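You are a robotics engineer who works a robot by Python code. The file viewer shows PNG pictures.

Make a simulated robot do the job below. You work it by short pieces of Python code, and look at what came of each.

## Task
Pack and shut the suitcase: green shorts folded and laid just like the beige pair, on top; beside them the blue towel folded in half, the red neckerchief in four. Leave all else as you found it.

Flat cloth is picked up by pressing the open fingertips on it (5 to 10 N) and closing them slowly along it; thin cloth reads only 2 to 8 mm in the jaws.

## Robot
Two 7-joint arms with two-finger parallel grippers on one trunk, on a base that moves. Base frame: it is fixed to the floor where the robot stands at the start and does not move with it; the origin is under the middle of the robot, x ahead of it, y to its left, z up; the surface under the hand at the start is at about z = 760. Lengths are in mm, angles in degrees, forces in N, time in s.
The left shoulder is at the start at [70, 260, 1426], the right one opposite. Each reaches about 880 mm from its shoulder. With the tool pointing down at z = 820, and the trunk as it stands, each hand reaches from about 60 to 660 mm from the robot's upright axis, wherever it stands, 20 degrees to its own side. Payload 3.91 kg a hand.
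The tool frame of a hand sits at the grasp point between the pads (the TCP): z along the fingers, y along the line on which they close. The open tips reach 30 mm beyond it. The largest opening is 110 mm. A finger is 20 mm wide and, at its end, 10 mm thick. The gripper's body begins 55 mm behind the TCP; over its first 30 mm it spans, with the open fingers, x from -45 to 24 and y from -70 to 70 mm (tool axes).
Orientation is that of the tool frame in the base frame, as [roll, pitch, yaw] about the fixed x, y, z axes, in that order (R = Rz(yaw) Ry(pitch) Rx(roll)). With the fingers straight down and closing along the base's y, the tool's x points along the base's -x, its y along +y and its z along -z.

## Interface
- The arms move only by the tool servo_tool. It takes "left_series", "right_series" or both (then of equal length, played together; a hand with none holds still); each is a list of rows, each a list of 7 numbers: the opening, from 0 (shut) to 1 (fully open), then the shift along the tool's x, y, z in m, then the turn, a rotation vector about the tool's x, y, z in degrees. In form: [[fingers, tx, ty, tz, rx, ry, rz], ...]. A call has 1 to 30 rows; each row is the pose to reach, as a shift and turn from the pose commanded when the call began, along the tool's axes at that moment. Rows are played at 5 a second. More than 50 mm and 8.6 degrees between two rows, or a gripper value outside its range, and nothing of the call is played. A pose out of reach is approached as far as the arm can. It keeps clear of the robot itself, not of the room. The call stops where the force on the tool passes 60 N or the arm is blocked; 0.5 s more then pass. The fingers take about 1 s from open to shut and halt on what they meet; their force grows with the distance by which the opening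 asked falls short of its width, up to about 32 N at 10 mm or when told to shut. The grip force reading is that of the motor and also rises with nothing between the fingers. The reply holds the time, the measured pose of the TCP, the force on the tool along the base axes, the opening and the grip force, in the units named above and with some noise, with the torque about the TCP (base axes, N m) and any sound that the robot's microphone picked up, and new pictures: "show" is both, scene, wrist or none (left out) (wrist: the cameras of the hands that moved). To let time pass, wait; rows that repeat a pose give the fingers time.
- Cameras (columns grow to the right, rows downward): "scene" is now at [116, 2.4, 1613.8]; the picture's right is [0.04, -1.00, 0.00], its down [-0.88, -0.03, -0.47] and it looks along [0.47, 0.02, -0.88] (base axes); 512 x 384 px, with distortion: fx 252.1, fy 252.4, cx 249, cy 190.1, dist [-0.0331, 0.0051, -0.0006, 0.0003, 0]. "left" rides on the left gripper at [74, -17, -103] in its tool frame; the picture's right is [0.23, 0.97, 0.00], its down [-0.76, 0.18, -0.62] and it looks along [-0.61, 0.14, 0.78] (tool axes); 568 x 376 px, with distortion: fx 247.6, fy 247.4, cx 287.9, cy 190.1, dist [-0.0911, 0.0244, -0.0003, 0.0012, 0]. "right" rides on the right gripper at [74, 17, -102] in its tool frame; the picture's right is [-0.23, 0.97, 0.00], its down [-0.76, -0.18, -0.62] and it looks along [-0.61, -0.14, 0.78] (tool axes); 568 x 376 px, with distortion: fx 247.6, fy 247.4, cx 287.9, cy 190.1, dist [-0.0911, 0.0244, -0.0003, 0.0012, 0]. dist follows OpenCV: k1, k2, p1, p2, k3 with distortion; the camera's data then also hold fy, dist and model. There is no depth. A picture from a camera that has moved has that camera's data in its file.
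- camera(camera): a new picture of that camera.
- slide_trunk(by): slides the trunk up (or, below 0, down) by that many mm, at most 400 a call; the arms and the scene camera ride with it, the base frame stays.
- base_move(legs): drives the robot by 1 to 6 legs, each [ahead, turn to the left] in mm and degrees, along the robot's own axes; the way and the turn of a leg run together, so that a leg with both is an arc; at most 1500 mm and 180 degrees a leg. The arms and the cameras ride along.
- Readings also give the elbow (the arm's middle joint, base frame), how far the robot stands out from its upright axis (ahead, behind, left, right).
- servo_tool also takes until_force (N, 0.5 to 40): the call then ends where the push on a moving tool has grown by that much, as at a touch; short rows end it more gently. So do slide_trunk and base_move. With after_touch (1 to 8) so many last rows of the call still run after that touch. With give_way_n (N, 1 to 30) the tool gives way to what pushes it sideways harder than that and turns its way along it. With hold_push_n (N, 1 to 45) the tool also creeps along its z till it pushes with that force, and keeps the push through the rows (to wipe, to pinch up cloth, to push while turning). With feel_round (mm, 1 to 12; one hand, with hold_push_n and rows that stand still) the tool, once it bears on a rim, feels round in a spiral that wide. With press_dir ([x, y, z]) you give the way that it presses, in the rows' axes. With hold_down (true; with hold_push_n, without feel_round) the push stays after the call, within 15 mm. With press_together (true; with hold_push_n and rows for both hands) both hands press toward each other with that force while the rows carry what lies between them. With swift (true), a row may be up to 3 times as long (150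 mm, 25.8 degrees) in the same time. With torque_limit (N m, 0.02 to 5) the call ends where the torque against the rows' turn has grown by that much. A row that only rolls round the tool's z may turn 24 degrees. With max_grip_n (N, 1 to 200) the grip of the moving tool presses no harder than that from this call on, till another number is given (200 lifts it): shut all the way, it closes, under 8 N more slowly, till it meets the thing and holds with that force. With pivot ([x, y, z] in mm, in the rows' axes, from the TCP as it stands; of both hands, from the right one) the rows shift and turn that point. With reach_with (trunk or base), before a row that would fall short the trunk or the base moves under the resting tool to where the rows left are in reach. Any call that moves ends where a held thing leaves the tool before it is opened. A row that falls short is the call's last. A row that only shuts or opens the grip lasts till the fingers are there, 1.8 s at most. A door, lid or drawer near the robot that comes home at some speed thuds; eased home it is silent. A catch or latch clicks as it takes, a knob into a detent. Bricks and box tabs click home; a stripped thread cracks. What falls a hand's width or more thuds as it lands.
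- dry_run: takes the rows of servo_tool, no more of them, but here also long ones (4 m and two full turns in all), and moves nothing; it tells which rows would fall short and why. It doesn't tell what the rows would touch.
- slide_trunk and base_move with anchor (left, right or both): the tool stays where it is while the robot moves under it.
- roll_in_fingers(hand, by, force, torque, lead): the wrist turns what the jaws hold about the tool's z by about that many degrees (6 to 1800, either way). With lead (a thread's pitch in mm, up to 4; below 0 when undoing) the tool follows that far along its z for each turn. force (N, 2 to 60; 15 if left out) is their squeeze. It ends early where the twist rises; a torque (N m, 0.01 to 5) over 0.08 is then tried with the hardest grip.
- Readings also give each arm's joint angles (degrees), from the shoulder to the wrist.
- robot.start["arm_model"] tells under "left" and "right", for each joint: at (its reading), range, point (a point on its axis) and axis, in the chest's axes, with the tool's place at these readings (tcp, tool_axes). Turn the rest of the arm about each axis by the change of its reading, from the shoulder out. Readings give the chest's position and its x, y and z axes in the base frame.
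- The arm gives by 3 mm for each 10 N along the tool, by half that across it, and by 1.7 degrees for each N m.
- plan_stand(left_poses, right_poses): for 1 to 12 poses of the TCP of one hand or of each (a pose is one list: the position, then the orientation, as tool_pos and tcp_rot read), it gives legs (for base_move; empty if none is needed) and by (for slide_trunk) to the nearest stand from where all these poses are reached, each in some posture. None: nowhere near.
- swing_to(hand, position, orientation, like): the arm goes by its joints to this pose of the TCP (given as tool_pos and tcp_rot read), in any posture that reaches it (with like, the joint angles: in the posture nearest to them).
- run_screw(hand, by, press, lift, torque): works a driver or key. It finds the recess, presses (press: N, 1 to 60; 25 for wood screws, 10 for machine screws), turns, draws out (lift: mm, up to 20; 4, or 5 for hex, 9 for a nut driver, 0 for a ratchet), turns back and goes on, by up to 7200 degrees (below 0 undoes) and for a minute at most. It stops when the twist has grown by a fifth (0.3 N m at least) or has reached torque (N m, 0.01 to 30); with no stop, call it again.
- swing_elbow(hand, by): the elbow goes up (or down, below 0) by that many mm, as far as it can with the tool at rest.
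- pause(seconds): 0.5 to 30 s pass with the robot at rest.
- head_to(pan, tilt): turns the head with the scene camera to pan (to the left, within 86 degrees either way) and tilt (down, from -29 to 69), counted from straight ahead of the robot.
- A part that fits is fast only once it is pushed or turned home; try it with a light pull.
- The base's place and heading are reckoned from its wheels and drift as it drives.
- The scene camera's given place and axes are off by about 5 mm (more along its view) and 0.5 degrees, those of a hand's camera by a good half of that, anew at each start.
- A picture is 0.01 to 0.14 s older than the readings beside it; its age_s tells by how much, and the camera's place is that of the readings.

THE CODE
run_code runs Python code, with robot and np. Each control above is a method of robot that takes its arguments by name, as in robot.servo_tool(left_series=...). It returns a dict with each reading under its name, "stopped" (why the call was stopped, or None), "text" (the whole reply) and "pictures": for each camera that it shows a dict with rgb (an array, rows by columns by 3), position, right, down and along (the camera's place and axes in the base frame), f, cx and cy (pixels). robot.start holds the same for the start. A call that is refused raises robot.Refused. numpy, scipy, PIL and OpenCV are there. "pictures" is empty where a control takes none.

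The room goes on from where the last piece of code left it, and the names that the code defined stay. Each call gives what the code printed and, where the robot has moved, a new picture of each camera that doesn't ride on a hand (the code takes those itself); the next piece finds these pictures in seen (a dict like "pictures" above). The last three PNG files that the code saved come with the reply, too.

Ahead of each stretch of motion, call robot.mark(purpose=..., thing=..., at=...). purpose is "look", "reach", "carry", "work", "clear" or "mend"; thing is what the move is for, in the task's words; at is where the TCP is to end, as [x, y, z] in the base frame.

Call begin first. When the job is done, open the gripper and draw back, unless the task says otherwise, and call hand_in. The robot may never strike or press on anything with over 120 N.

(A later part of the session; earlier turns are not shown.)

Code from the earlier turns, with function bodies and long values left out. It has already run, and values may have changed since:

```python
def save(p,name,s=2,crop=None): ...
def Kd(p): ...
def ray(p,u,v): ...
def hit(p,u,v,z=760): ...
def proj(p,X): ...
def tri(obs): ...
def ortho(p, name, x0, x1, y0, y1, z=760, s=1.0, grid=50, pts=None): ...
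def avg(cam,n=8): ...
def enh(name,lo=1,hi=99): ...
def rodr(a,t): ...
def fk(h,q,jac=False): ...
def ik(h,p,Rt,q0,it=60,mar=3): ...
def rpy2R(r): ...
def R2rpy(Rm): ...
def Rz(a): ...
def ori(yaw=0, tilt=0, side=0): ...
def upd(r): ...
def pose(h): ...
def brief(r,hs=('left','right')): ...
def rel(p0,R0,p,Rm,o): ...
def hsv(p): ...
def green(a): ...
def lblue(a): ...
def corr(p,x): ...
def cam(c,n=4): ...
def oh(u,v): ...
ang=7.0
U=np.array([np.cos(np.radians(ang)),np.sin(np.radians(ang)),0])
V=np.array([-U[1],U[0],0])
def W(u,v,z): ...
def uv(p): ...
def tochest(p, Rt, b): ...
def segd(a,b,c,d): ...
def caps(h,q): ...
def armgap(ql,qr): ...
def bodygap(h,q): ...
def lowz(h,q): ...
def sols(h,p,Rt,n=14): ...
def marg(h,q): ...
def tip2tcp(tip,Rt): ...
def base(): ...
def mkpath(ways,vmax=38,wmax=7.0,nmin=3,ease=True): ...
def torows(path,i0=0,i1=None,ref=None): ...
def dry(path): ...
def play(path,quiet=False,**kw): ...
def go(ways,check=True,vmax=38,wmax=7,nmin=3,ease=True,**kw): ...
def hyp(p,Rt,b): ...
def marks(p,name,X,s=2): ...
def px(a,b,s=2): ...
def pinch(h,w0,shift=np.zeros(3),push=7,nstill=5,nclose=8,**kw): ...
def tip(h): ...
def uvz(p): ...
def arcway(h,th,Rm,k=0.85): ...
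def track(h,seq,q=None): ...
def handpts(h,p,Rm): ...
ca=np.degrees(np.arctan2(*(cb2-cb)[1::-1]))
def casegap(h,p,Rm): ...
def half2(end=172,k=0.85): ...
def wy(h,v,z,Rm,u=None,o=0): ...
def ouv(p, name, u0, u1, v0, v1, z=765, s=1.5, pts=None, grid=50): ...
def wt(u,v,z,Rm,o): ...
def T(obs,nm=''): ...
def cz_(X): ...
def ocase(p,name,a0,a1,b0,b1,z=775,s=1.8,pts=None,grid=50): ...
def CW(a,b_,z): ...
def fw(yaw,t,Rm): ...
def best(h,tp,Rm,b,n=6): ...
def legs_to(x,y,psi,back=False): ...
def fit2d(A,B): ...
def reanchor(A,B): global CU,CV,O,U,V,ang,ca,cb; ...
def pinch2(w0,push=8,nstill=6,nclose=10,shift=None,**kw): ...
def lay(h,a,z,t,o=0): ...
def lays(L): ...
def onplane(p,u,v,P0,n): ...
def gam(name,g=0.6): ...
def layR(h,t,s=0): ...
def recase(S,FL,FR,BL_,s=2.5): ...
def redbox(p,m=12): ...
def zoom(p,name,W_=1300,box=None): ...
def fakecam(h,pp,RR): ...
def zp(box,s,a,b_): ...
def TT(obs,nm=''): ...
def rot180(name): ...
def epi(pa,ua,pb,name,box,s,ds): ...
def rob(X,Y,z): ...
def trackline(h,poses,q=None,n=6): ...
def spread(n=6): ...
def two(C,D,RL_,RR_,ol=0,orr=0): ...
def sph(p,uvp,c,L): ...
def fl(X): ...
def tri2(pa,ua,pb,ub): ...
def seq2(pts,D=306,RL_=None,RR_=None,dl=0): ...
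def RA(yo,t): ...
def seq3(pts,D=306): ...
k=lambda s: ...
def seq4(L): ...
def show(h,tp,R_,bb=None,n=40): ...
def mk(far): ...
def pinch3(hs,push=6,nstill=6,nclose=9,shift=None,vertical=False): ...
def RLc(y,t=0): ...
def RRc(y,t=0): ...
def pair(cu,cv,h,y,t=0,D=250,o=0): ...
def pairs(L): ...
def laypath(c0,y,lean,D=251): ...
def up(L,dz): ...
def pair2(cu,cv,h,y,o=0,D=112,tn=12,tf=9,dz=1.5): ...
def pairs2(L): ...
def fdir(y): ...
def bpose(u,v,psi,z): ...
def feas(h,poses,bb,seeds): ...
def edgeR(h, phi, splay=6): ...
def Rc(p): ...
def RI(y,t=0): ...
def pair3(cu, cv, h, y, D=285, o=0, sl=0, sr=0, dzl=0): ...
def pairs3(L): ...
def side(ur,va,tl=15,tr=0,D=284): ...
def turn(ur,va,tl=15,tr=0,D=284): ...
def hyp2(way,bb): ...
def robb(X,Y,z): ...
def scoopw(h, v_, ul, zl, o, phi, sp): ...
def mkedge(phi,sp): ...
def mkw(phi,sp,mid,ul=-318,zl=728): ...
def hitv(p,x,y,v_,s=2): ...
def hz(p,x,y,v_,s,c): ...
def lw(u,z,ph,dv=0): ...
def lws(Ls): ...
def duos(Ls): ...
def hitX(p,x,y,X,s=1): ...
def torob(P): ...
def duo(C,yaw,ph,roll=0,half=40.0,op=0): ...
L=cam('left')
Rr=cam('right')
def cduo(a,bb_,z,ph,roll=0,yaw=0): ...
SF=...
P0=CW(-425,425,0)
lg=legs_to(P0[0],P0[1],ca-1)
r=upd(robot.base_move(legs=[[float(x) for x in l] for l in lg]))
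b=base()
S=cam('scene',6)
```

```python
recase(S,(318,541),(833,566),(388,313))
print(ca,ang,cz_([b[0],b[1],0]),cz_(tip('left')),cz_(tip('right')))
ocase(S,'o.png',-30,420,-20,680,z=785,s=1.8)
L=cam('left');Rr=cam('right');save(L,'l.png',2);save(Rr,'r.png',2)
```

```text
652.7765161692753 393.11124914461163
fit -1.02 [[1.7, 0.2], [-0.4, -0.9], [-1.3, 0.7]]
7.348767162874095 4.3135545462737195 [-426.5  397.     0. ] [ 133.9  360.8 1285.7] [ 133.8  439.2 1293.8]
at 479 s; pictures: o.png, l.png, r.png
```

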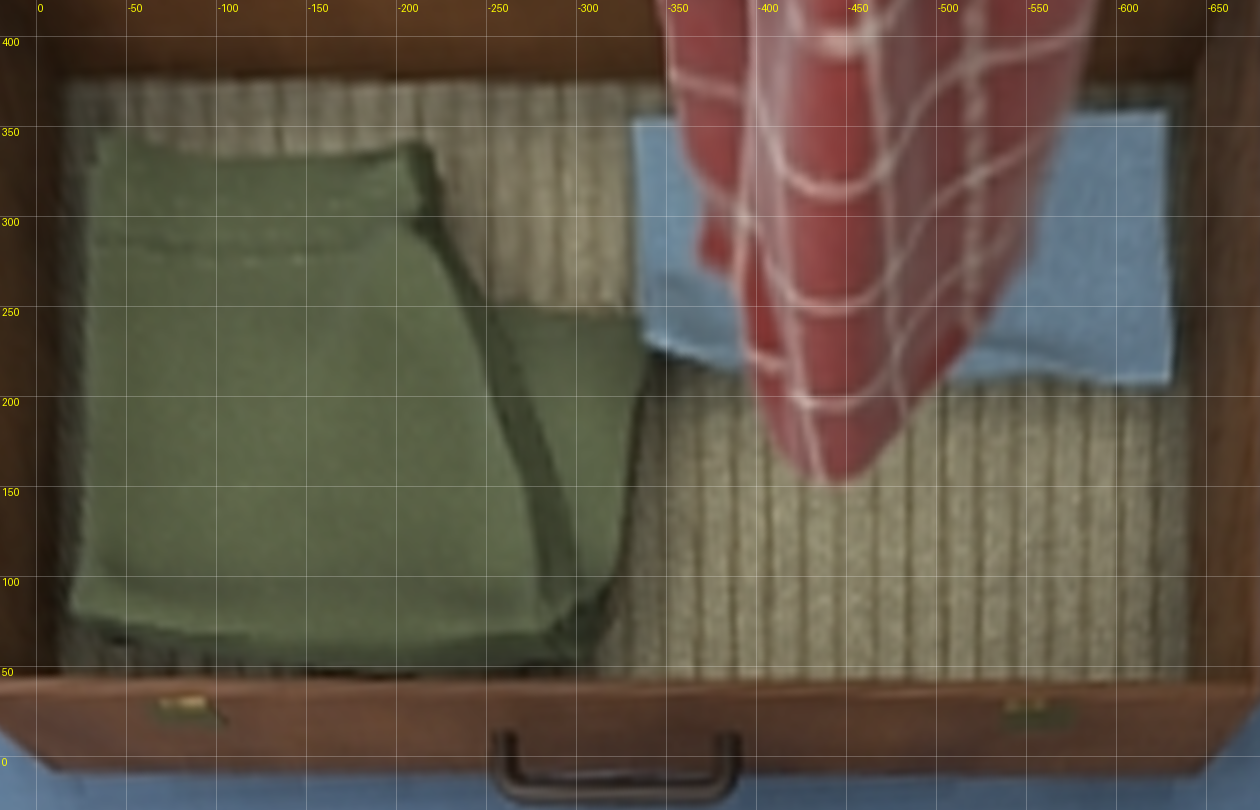

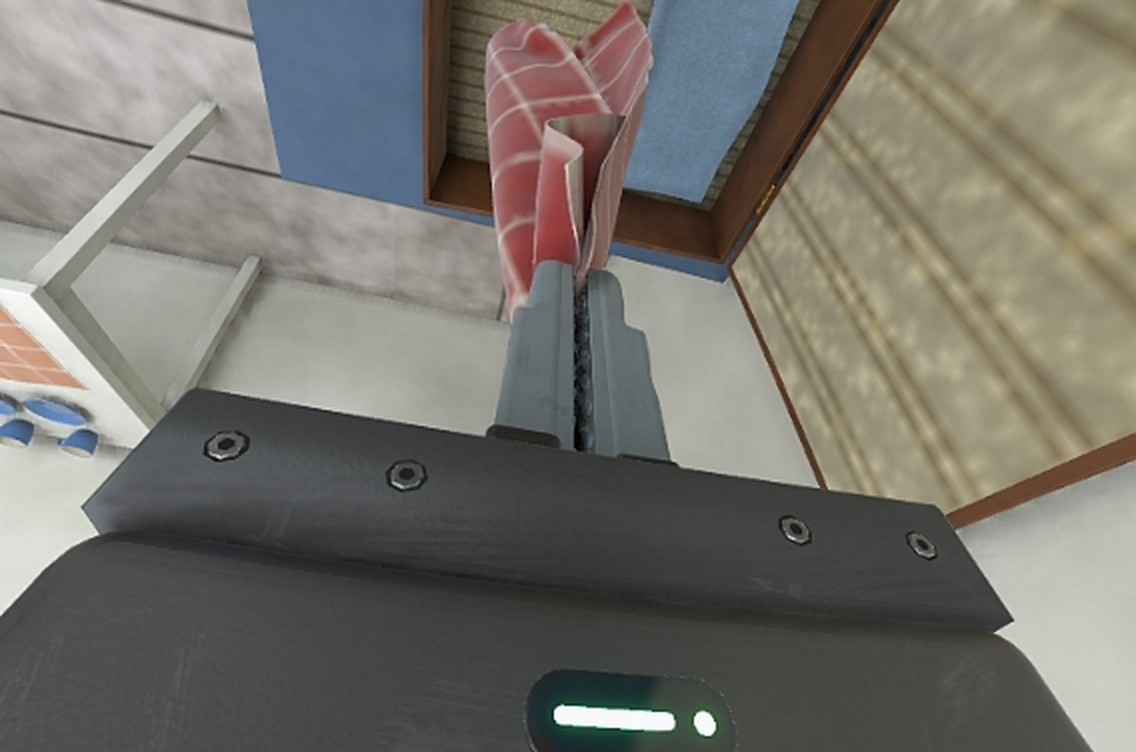

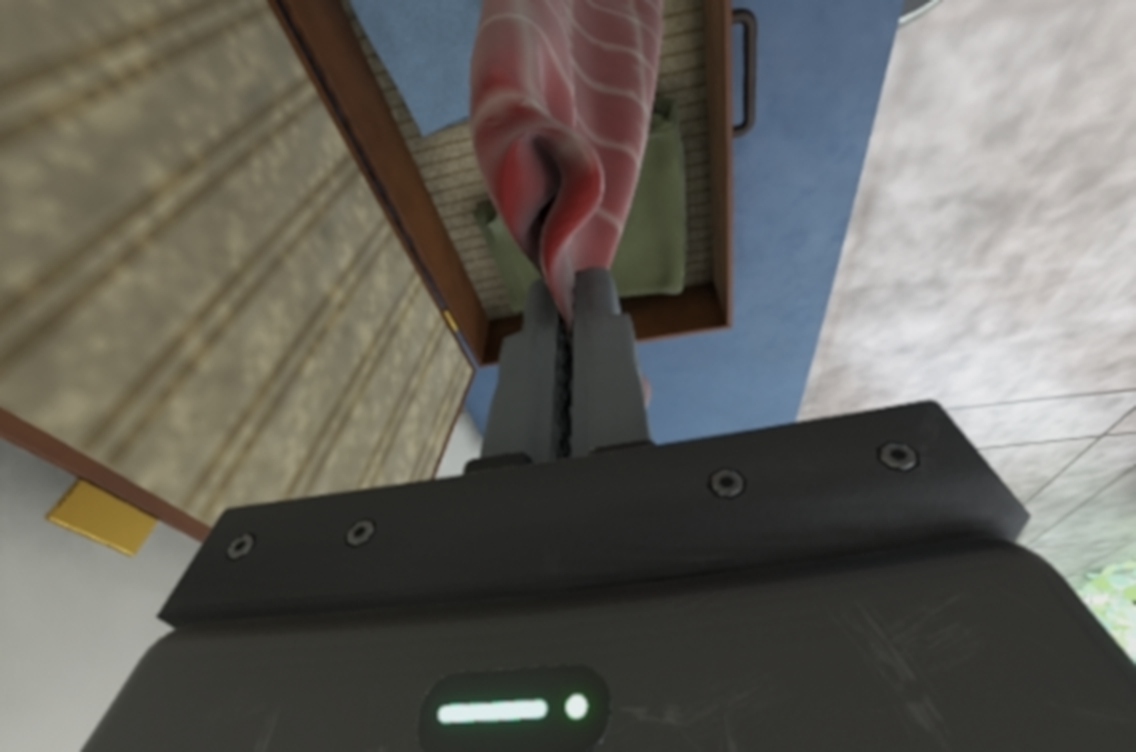

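```python
robot.mark(purpose='carry',thing='red neckerchief',at=[float(x) for x in CW(300,415,1200)])
r=upd(robot.slide_trunk(by=-105));b=base()
r=go(duos([cduo(220,410,1185,85,-2),cduo(305,415,1175,80,0)]),vmax=18)
robot.pause(seconds=0.7)
S=cam('scene',6);save(S,'s.png',7,crop=(195,60,345,215));L=cam('left');Rr=cam('right');save(L,'l.png',2);save(Rr,'r.png',2)
```

```text
t 484.4 stopped None base [172.4, -945.7, 7.3] chest z 1317.4
  left [889.2, -825.9, 1203.1] [169.9, 9.9, 95.5] F [0.3, -0.1, 0.3] open 2.4 31.4 q [109.3, -15.4, -143.3, 26.7, -52.8, 59.0, 61.4] elb [570.0, -753.0, 1413.0]
  right [901.7, -919.0, 1203.4] [-169.5, 15.6, -79.8] F [0.2, 1.1, 0.4] open 2.6 32.0 q [110.0, -5.4, -128.1, 34.8, -58.5, 48.2, 52.8] elb [623.0, -1091.0, 1427.0]
  # left joints allow a turn about the tool's z of: [240.0, -110.0]
  # right joints allow a turn about the tool's z of: [130.0, -250.0]
  rows 12 err {'left': [-0.1, -0.1, -1.0], 'right': [0.3, -0.5, 0.0]}
at 486 s; pictures: scene, s.png, l.png, r.png
```

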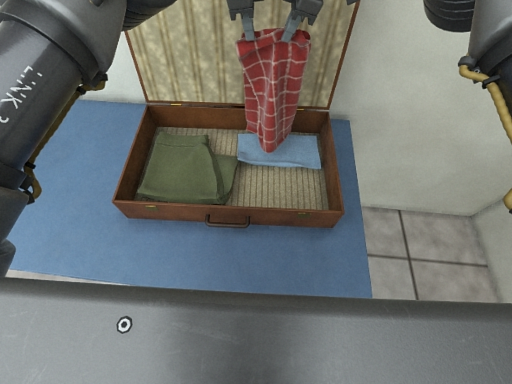

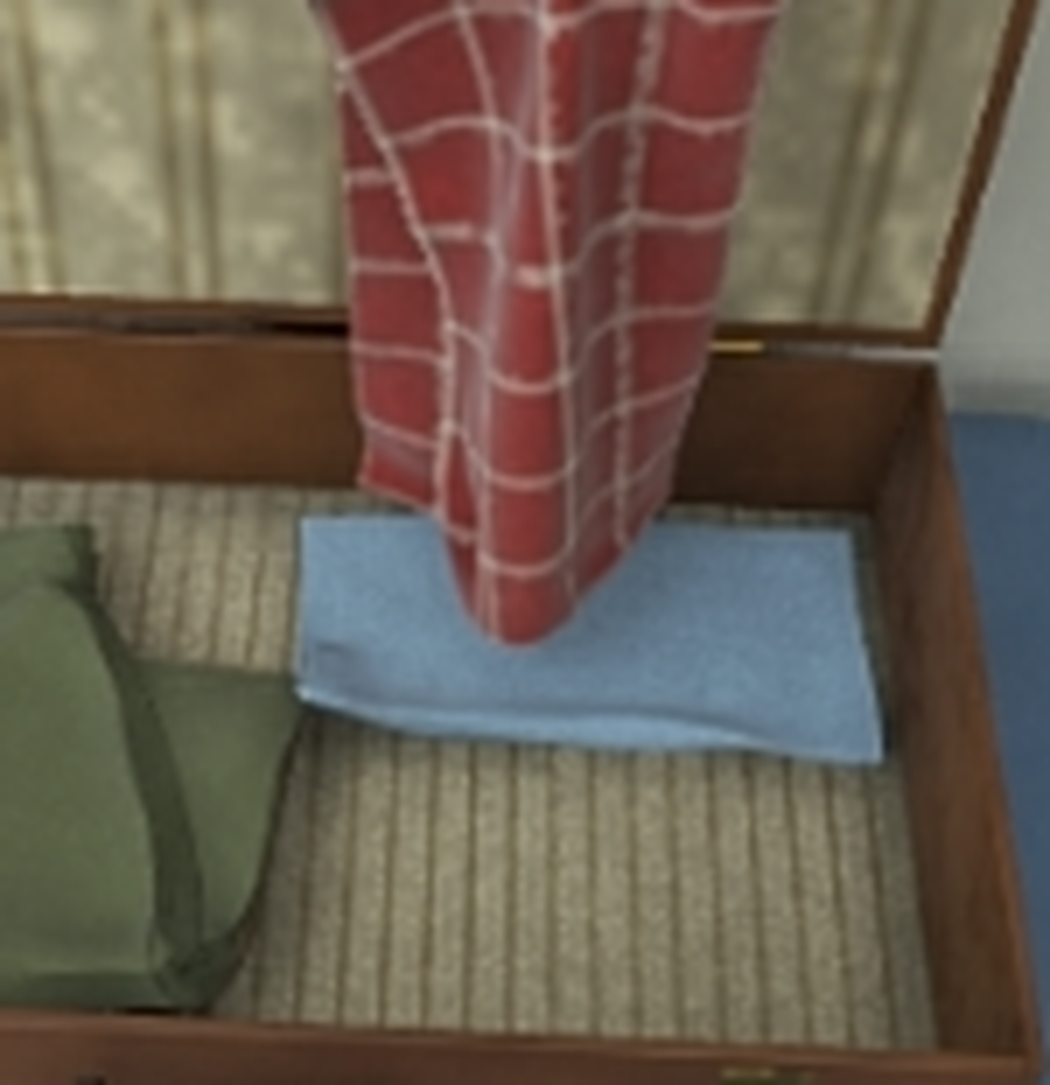

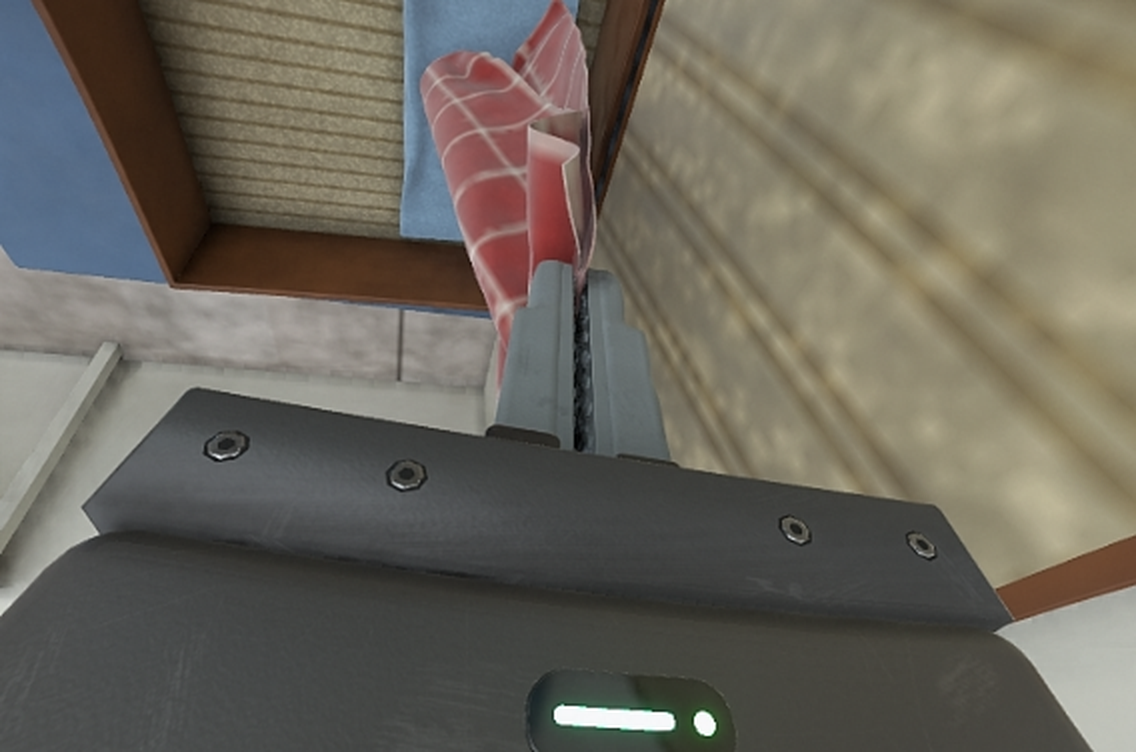

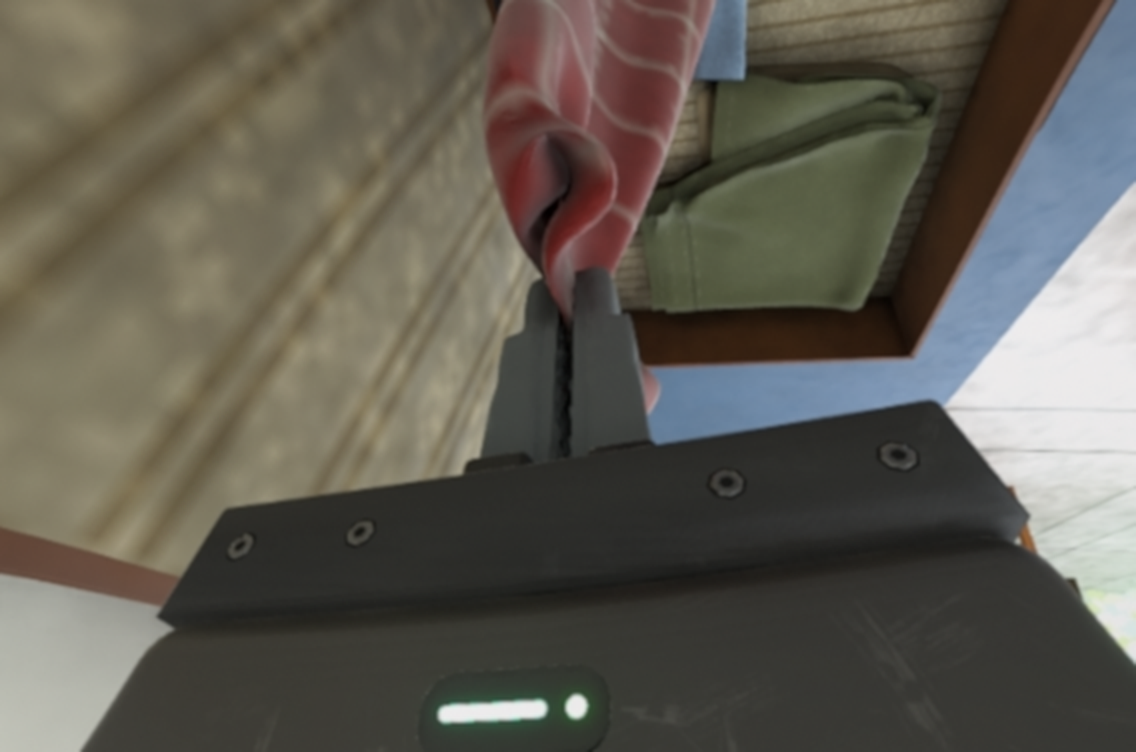

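```python
v0=-130
def tduo(u,z,ph,roll=0,dv=0,op=0): return (W(u,v0+dv,z),ang,ph,roll,40.0,op)
LAY=[tduo(-290,1100,85),tduo(-290,900,75),tduo(-280,815,70),tduo(-200,800,70),tduo(-50,795,65),tduo(50,785,60),tduo(62,772,60),tduo(100,772,60)]
def scoopset(phi):
    w={}
    for h,v_ in (('left',v0+55),('right',v0-75)):
        w[h]=[wt(-240,v_,880,edgeR(h,70,10),80),scoopw(h,v_,-305,735,85,phi,10),scoopw(h,v_,-270,715,85,phi,10),scoopw(h,v_,-267,750,40,phi,10),scoopw(h,v_,-265,770,0,phi,10)]
    return w
for u0,cz in [(-685,1317),(-660,1317),(-640,1317),(-620,1317),(-660,1260),(-640,1260),(-660,1380)]:
    P0=W(u0,v0,0);bb=(P0[0],P0[1],ang,cz)
    w=duos(LAY);w={h:[hyp2(q,bb) for q in w[h]] for h in w}
    p=mkpath(w,45);t1=dry(p)[:110]
    w=scoopset(45);w={h:[hyp2(q,bb) for q in w[h]] for h in w}
    p2=mkpath(w,45);print(u0,cz,len(p['left']),t1,'|',len(p2['left']),dry(p2)[:110])
print(uv([b[0],b[1],0]),uv(CW(0,0,0)),uv(CW(396,0,0)))
```

```text
-685 1317 33 left hand would fall short: row 28, 29, 30 (row 28: joint 3 at its end (1 is at the shoulder); short by 11.0 m | 18 every row is in reach
-660 1317 35 left hand would fall short: row 29, 30 (row 29: joint 3 at its end (1 is at the shoulder); short by 10.0 mm an | 18 every row is in reach
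-640 1317 35 every row is in reach | 19 left hand would fall short: row 16 (row 16: joint 3, 5 at its end (1 is at the shoulder); short by 18.0 mm and
-620 1317 36 every row is in reach | 20 left hand would fall short: row 16, 17, 18, 19, 20 (row 16: joint 3, 5 at its end (1 is at the shoulder); shor
-660 1260 35 every row is in reach | 18 left hand would fall short: row 14, 15, 16, 17, 18 (row 14: the arm would meet the other arm; short by 28.0 mm
-640 1260 36 every row is in reach | 19 left hand would fall short: row 14, 15, 16, 17, 18, 19 (row 14: the arm would meet the other arm; short by 19.
-660 1380 34 left hand would fall short: row 28, 29, 30 (row 28: the arm is stretched; short by 27.0 mm and 1.0 degrees; th | 20 every row is in reach
[-486.44420326 -791.57084796] [ -81.55091435 -372.53298246] [ 313.89356962 -351.56490911]
at 486 s; pictures: scene
```

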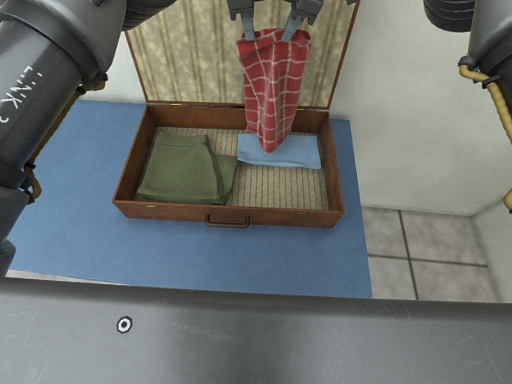

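```python
b=base()
wq=duos([(rob(690,-10,1230),b[2],82,1),(rob(560,0,1285),b[2],80,1)])
p=mkpath(wq,24);t_=dry(p);print(t_[:200])
P0=W(-655,v0,0);lg=legs_to(P0[0],P0[1],ang,back=True);print(lg)
```

```text
every row is in reach
[[0, -78.69266658358617], [-682.7056785213058, 0], [0, 75.7062211298599]]
at 486 s; pictures: scene
```

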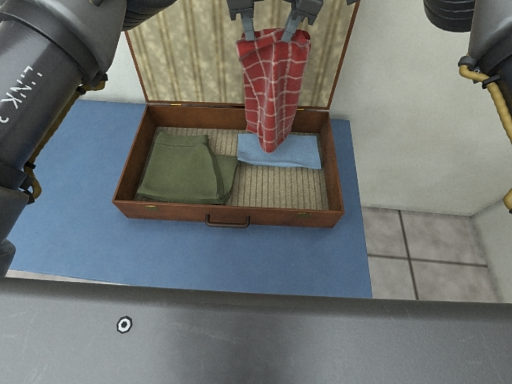

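```python
robot.mark(purpose='mend',thing='red neckerchief',at=[float(x) for x in W(-95,v0,1315)])
r=go(wq,vmax=24)
r=upd(robot.base_move(legs=[[float(x) for x in l] for l in lg]));b=base();brief(r)
robot.pause(seconds=0.7)
S=cam('scene',6);save(S,'s.png',2.5)
print([np.round(np.array(proj(S,CW(a,bb_,874)))*2.5) for a,bb_ in((0,0),(0,652),(396,0),(396,652))])
ouv(S,'o.png',-400,460,-600,400,z=760,s=1.1)
```

```text
t 488.4 stopped None base [172.4, -945.7, 7.3] chest z 1317.6
  left [717.1, -830.5, 1315.1] [170.1, 8.7, 95.6] F [0.3, 0.3, 0.0] open 2.4 32.1 q [130.8, 8.6, -107.9, 85.7, -69.5, 33.3, 80.6] elb [497.0, -616.0, 1558.0]
  right [729.0, -923.4, 1312.3] [-169.7, 16.7, -79.7] F [0.2, 1.0, 0.6] open 2.6 32.5 q [124.7, 15.0, -98.5, 88.8, -70.5, 28.0, 80.2] elb [591.0, -1224.0, 1526.0]
  # left joints allow a turn about the tool's z of: [270.0, -90.0]
  # right joints allow a turn about the tool's z of: [90.0, -270.0]
  rows 11 err {'left': [0.0, 0.4, 0.2], 'right': [-0.1, 0.1, -0.3]}
t 499.2 stopped None base [-32.2, -308.5, 1.1] chest z 1317.6
  left [520.9, -251.9, 1314.6] [170.0, 8.7, 89.7] F [0.4, 0.0, 0.2] open 2.4 32.0 q [130.7, 8.4, -107.9, 85.5, -69.6, 33.3, 80.4] elb [324.0, -16.0, 1557.0]
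  right [523.0, -345.4, 1312.5] [-169.8, 16.8, -85.5] F [0.3, 0.6, 0.4] open 2.6 32.3 q [124.6, 15.0, -98.4, 88.6, -70.6, 28.2, 79.9] elb [354.0, -631.0, 1526.0]
[array([[799., 418.]]), array([[1289.,  398.]]), array([[748., 207.]]), array([[1146.,  200.]])]
at 501 s; pictures: scene, s.png, o.png
```

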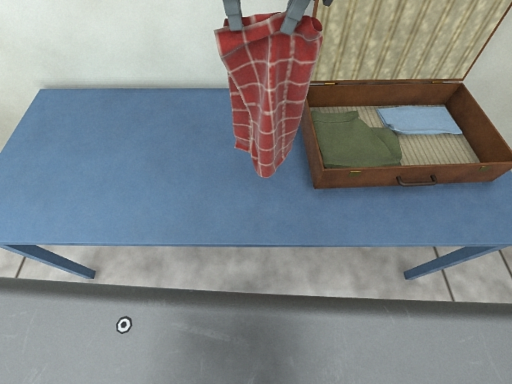

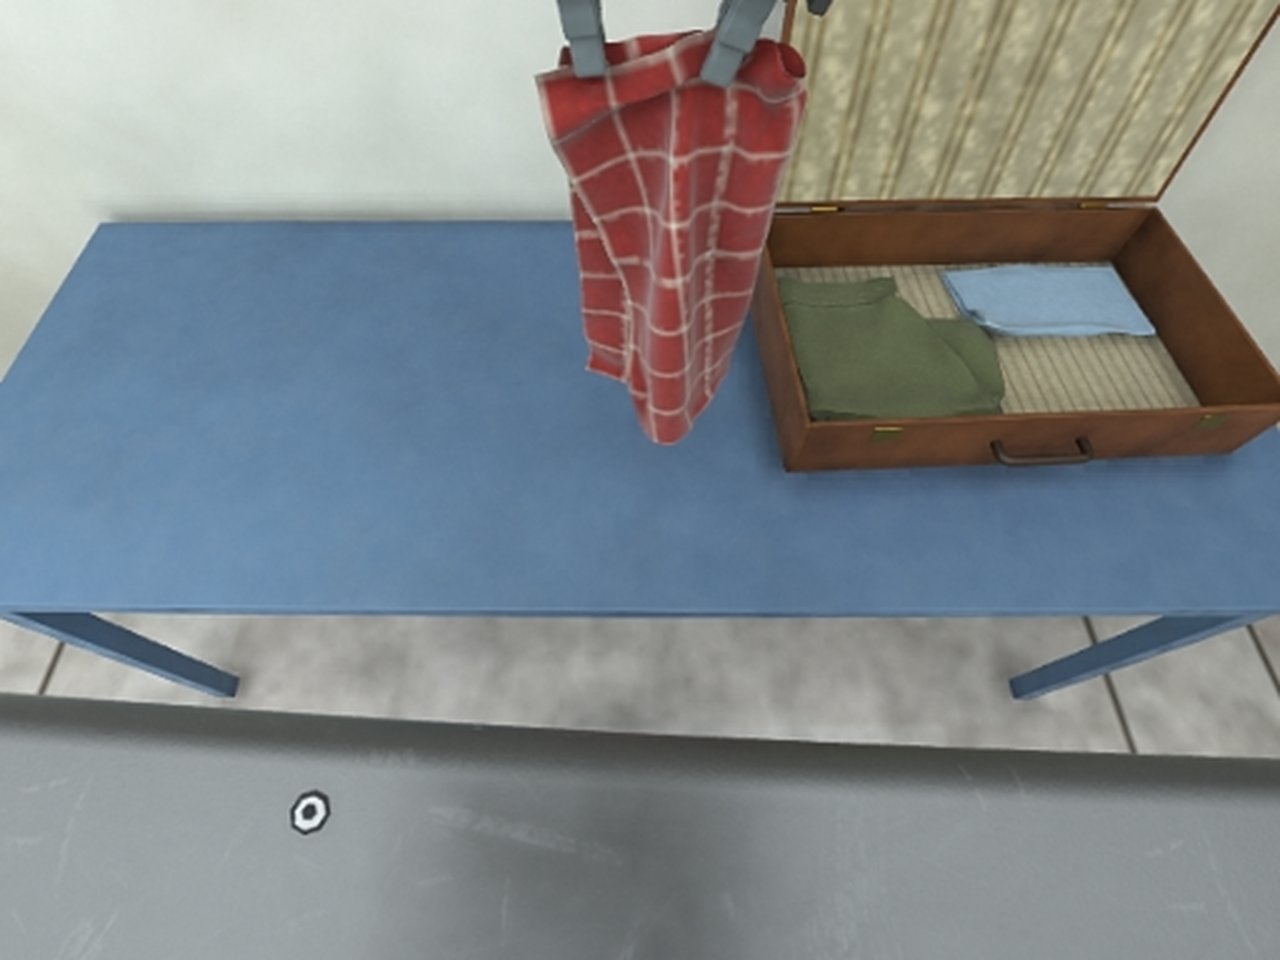

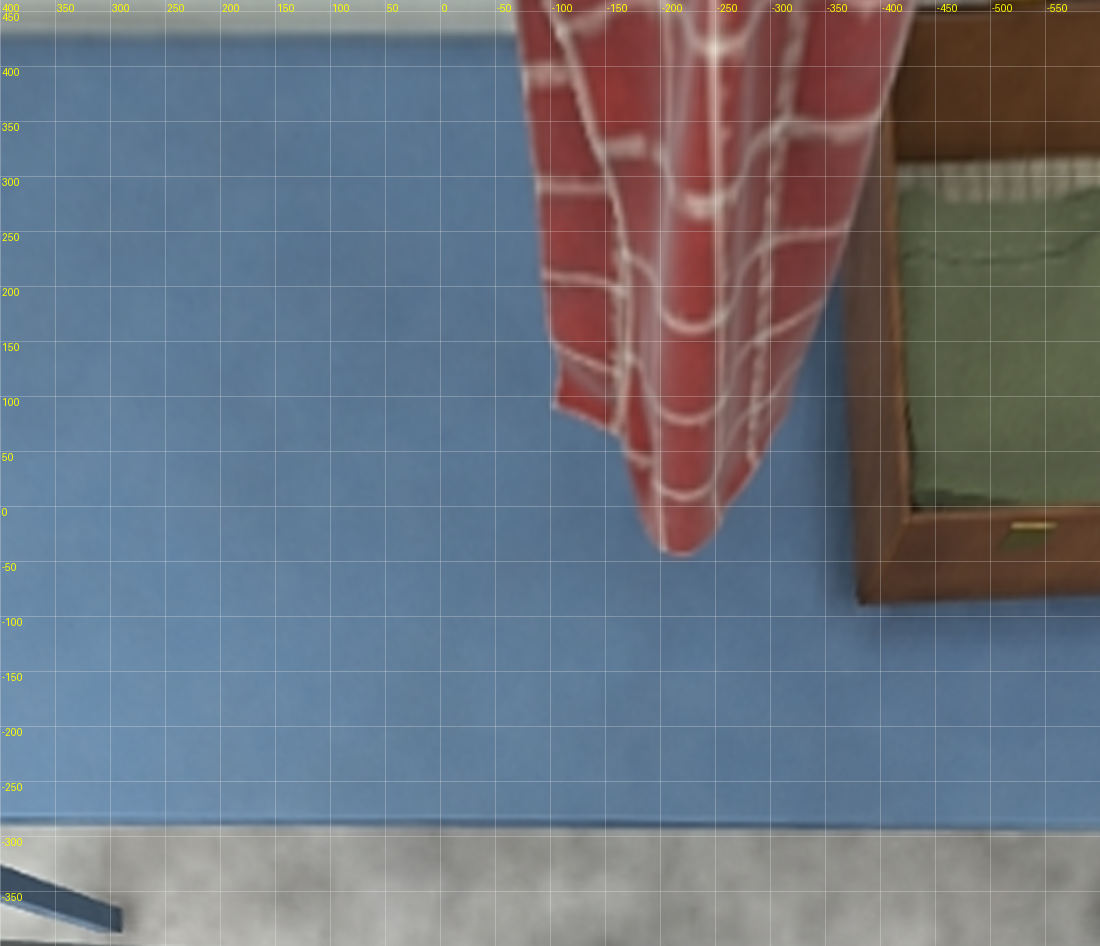

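```python
img=S['rgb'].astype(float)
pts=[]
for x in range(60,460,20):
    col=img[232:252,x-2:x+3].mean(1); bl=col[:,2]-col[:,0]
    k=np.where(bl<bl[:4].mean()/2)[0][0]; f=(bl[k-1]-bl[:4].mean()/2)/(bl[k-1]-bl[k]); y=232+k-1+f
    pts.append(uvz(hit(S,x,y,741)))
pts=np.array(pts);c_=np.polyfit(pts[:,1],pts[:,0],1);print(c_,np.polyval(c_,-130),np.degrees(c_[0]))
th=-np.degrees(c_[0]);Pe=W(np.polyval(c_,-130),-130,0)
U=Rz(th)@U;V=Rz(th)@V;ang+=th;O=Pe+260*U+130*V;O[2]=0
print(ang,uv([b[0],b[1],0]),uvz(tip('left')),uvz(tip('right')),uv(CW(0,0,0)))
v0=-130
LAY=[tduo(-200,1230,82),tduo(-300,1130,80),tduo(-305,900,75),tduo(-285,815,70),tduo(-200,800,70),tduo(-50,795,65),tduo(50,785,60),tduo(62,772,60),tduo(100,772,60)]
p=mkpath(duos(LAY),45);print(len(p['left']),dry(p))
```

```text
[ 5.58482000e-03 -2.84745621e+02] -285.47164718719455 0.31998661535058065
3.9935679309231387 [-617.00042613 -142.78085992] [ -56.4 -129.7 1285.4] [ -60.5 -209.7 1284.2] [ -54.72795131 -371.39034547]
27 left hand would fall short: row 8, 9, 10, 11, 12, 13, 14, 15, 16, 17, 18, 19, 20 (row 8: joint 4 at its end (1 is at the shoulder); short by 34.0 mm and 0.0 degrees; another posture of the arm reaches the last pose; with reach_with the robot looks for a place from which the rows are in reach)
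at 501 s; pictures: scene
```

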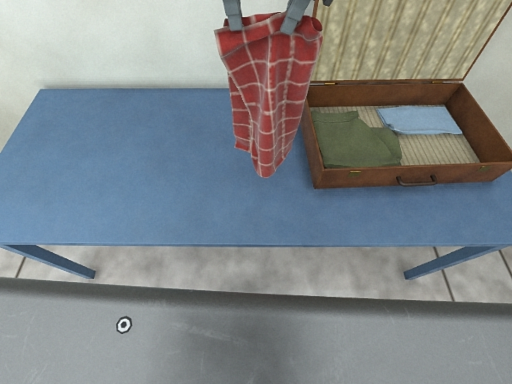

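```python
b=base();f_=Rz(b[2])@[1,0,0]
def trial(back,cz,LAY):
    bb=(b[0]-back*f_[0],b[1]-back*f_[1],b[2],cz)
    w=duos(LAY);w={h:[hyp2(q,bb) for q in w[h]] for h in w}
    p=mkpath(w,45);return len(p['left']),dry(p)[:130]
for back,cz in [(0,1317),(25,1317),(45,1317),(45,1270),(0,1380)]:
  for ph0 in (90,96):
    LAY=[tduo(-200,1220,86),tduo(-280,1140,ph0),tduo(-283,900,ph0-4),tduo(-275,815,75),tduo(-200,800,70),tduo(-50,795,65),tduo(50,785,60),tduo(62,772,60),tduo(95,772,60)]
    print(back,cz,ph0,trial(back,cz,LAY))
```

```text
0 1317 90 (26, 'every row is in reach')
0 1317 96 (27, 'every row is in reach')
25 1317 90 (26, 'right hand would fall short: row 26 (row 26: joint 3 at its end (1 is at the shoulder); short by 14.0 mm and 0.0 degrees; the last')
25 1317 96 (26, 'right hand would fall short: row 26 (row 26: joint 3 at its end (1 is at the shoulder); short by 15.0 mm and 0.0 degrees; the last')
45 1317 90 (25, 'left hand would fall short: row 25 (row 25: the arm is stretched; short by 4.0 mm and 0.0 degrees; another posture of the arm reac')
45 1317 96 (26, 'left hand would fall short: row 26 (row 26: joint 3 at its end (1 is at the shoulder); short by 4.0 mm and 0.0 degrees; another po')
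45 1270 90 (25, 'right hand would fall short: row 25 (row 25: joint 3 at its end (1 is at the shoulder); short by 8.0 mm and 0.0 degrees; the last ')
45 1270 96 (25, 'right hand would fall short: row 25 (row 25: joint 3 at its end (1 is at the shoulder); short by 7.0 mm and 0.0 degrees; the last ')
0 1380 90 (27, 'right hand would fall short: row 26, 27 (row 26: joint 3 at its end (1 is at the shoulder); short by 16.0 mm and 0.0 degrees; the ')
0 1380 96 (28, 'right hand would fall short: row 27, 28 (row 27: joint 3 at its end (1 is at the shoulder); short by 17.0 mm and 0.0 degrees; the ')
at 501 s; pictures: scene
```

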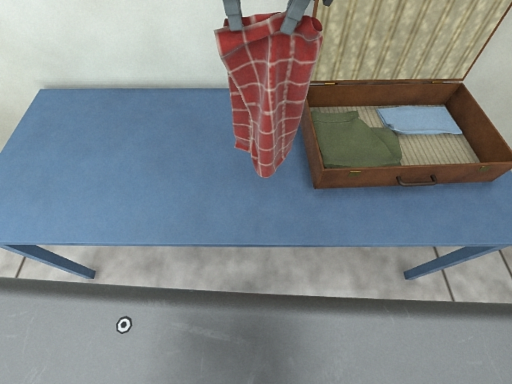

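```python
LAY=[tduo(-200,1240,86),tduo(-285,1180,92),tduo(-296,1130,94),tduo(-294,1060,94),tduo(-285,900,88),tduo(-272,815,78),tduo(-225,795,72),tduo(-130,795,70)]
robot.mark(purpose='mend',thing='red neckerchief',at=[float(x) for x in W(-140,v0,825)])
r=go(duos(LAY),vmax=30)
S=cam('scene',6);save(S,'s.png',6,crop=(170,150,350,300));L=cam('left');Rr=cam('right');save(L,'l.png',2);save(Rr,'r.png',2)
```

```text
t 508.0 stopped None base [-32.2, -308.5, 1.1] chest z 1317.5
  left [440.2, -217.9, 822.4] [160.1, 9.3, 90.4] F [0.5, -0.2, 0.4] open 2.4 31.9 q [74.5, 14.3, -122.3, 98.8, -41.5, -38.0, 76.3] elb [385.0, 26.0, 1202.0]
  right [446.6, -310.6, 821.9] [-159.4, 15.0, -80.4] F [-0.1, 0.7, 0.6] open 2.6 32.3 q [70.3, 10.6, -116.5, 92.7, -36.7, -34.6, 64.4] elb [394.0, -604.0, 1177.0]
  # left joints allow a turn about the tool's z of: [260.0, -280.0]
  # right joints allow a turn about the tool's z of: [220.0, -250.0]
  rows 31 err {'left': [0.7, -0.5, -0.4], 'right': [0.3, 0.1, -0.2]}
at 509 s; pictures: scene, s.png, l.png, r.png
```

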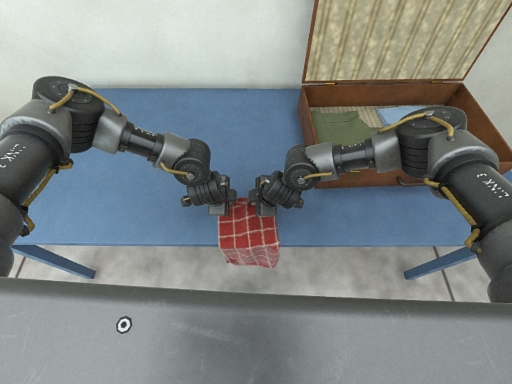

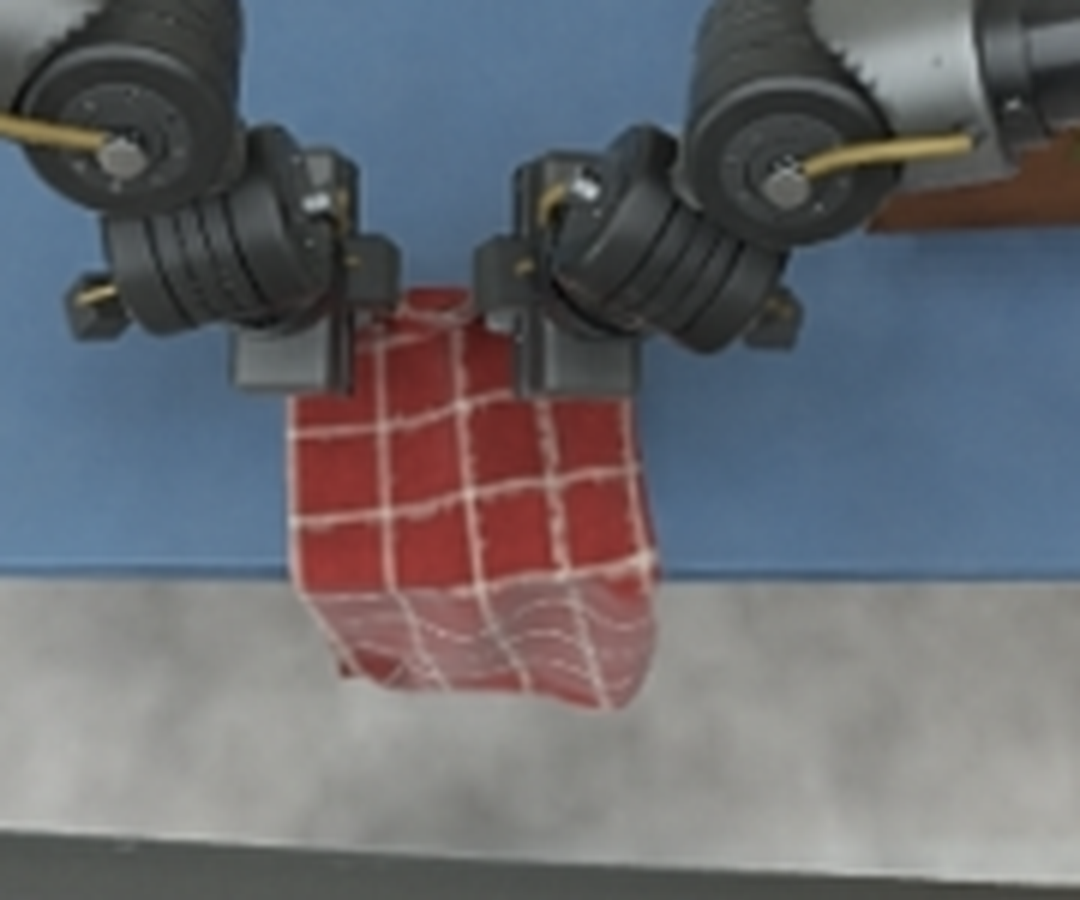

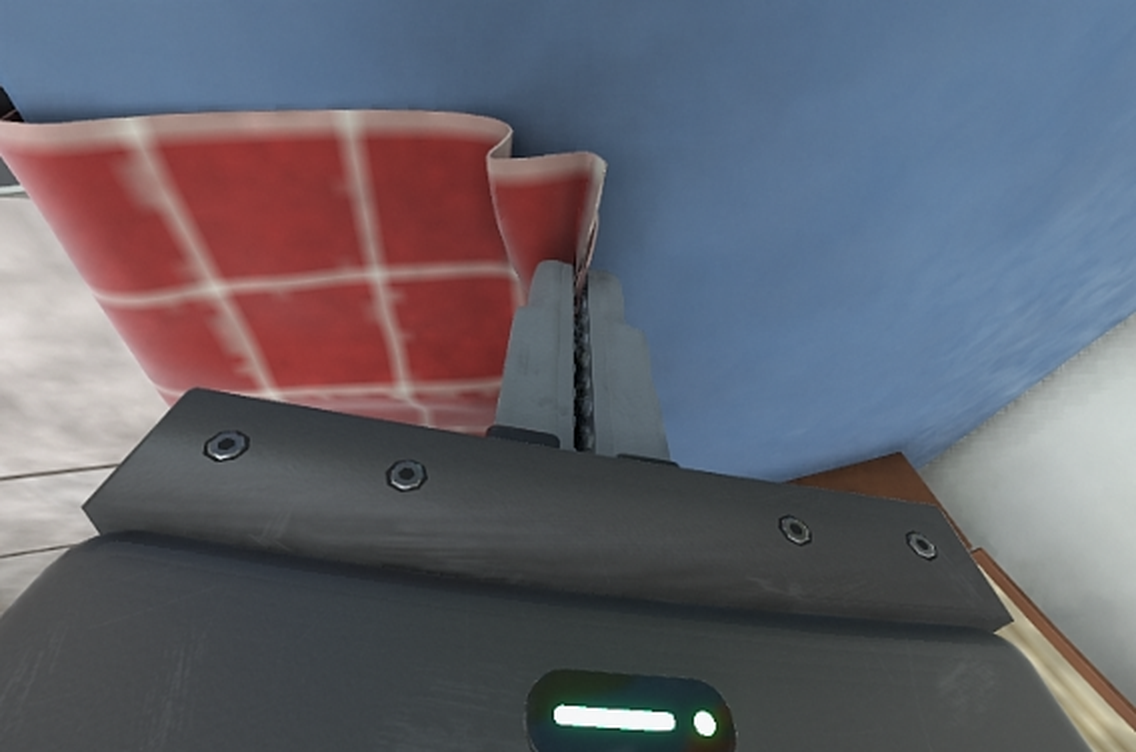

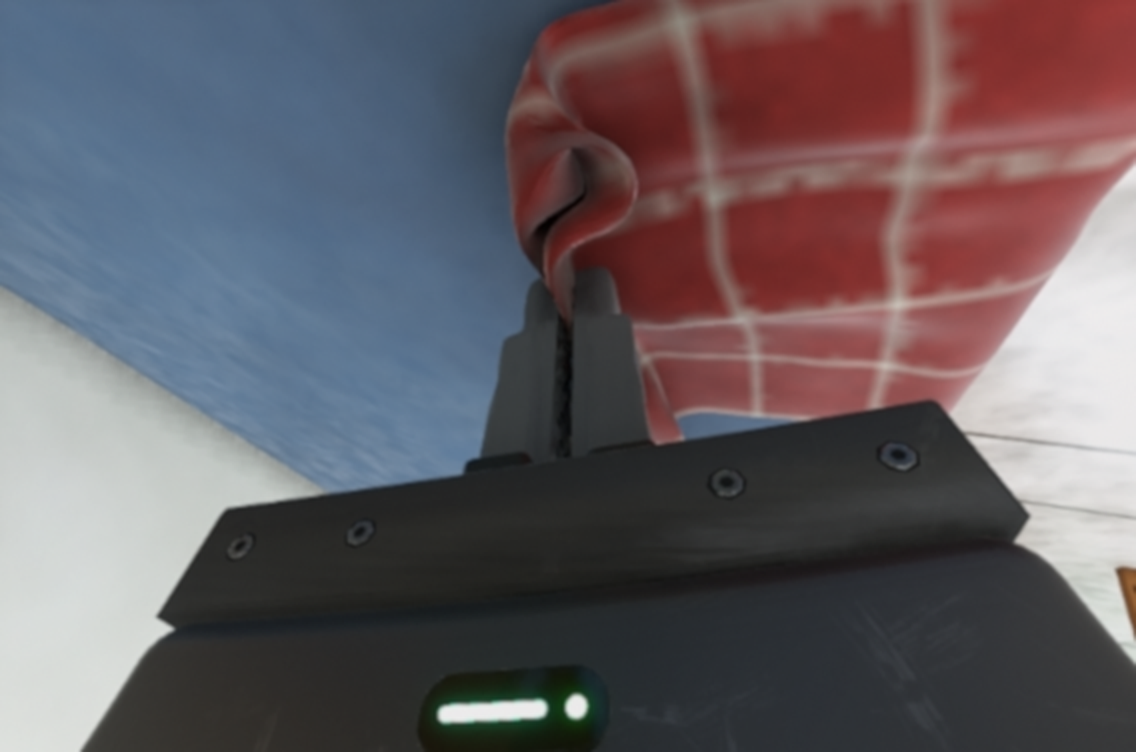

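```python
def tduo(u,z,ph,roll=0,dv=0,op=0,yaw=0): return (W(u,v0+dv,z),ang+yaw,ph,roll,40.0,op)
robot.mark(purpose='mend',thing='red neckerchief',at=[float(x) for x in W(15,v0,815)])
r=go(duos([tduo(-50,792,68,0,4,0,-2),tduo(25,788,65,0,8,0,-3)]),vmax=14)
S=cam('scene',6);ouv(S,'o.png',-380,100,-350,70,z=762,s=2.2);L=cam('left');Rr=cam('right');save(L,'l.png',2);save(Rr,'r.png',2)
```

```text
t 511.9 stopped None base [-32.2, -308.5, 1.1] chest z 1318.3
  left [593.2, -197.1, 815.3] [154.5, 9.2, 87.0] F [0.5, -0.3, 0.3] open 2.4 31.7 q [74.9, 10.9, -123.6, 68.9, -29.2, -18.2, 55.8] elb [389.0, 5.0, 1204.0]
  right [595.5, -291.8, 813.8] [-154.0, 14.6, -81.9] F [0.5, 0.8, 0.5] open 2.6 31.9 q [69.6, 1.2, -115.4, 57.7, -30.2, -16.3, 51.4] elb [393.0, -542.0, 1174.0]
  # left joints allow a turn about the tool's z of: [240.0, -250.0]
  # right joints allow a turn about the tool's z of: [230.0, -250.0]
  rows 14 err {'left': [-0.3, 1.0, 0.5], 'right': [0.1, -0.3, -0.3]}
at 513 s; pictures: scene, o.png, l.png, r.png
```

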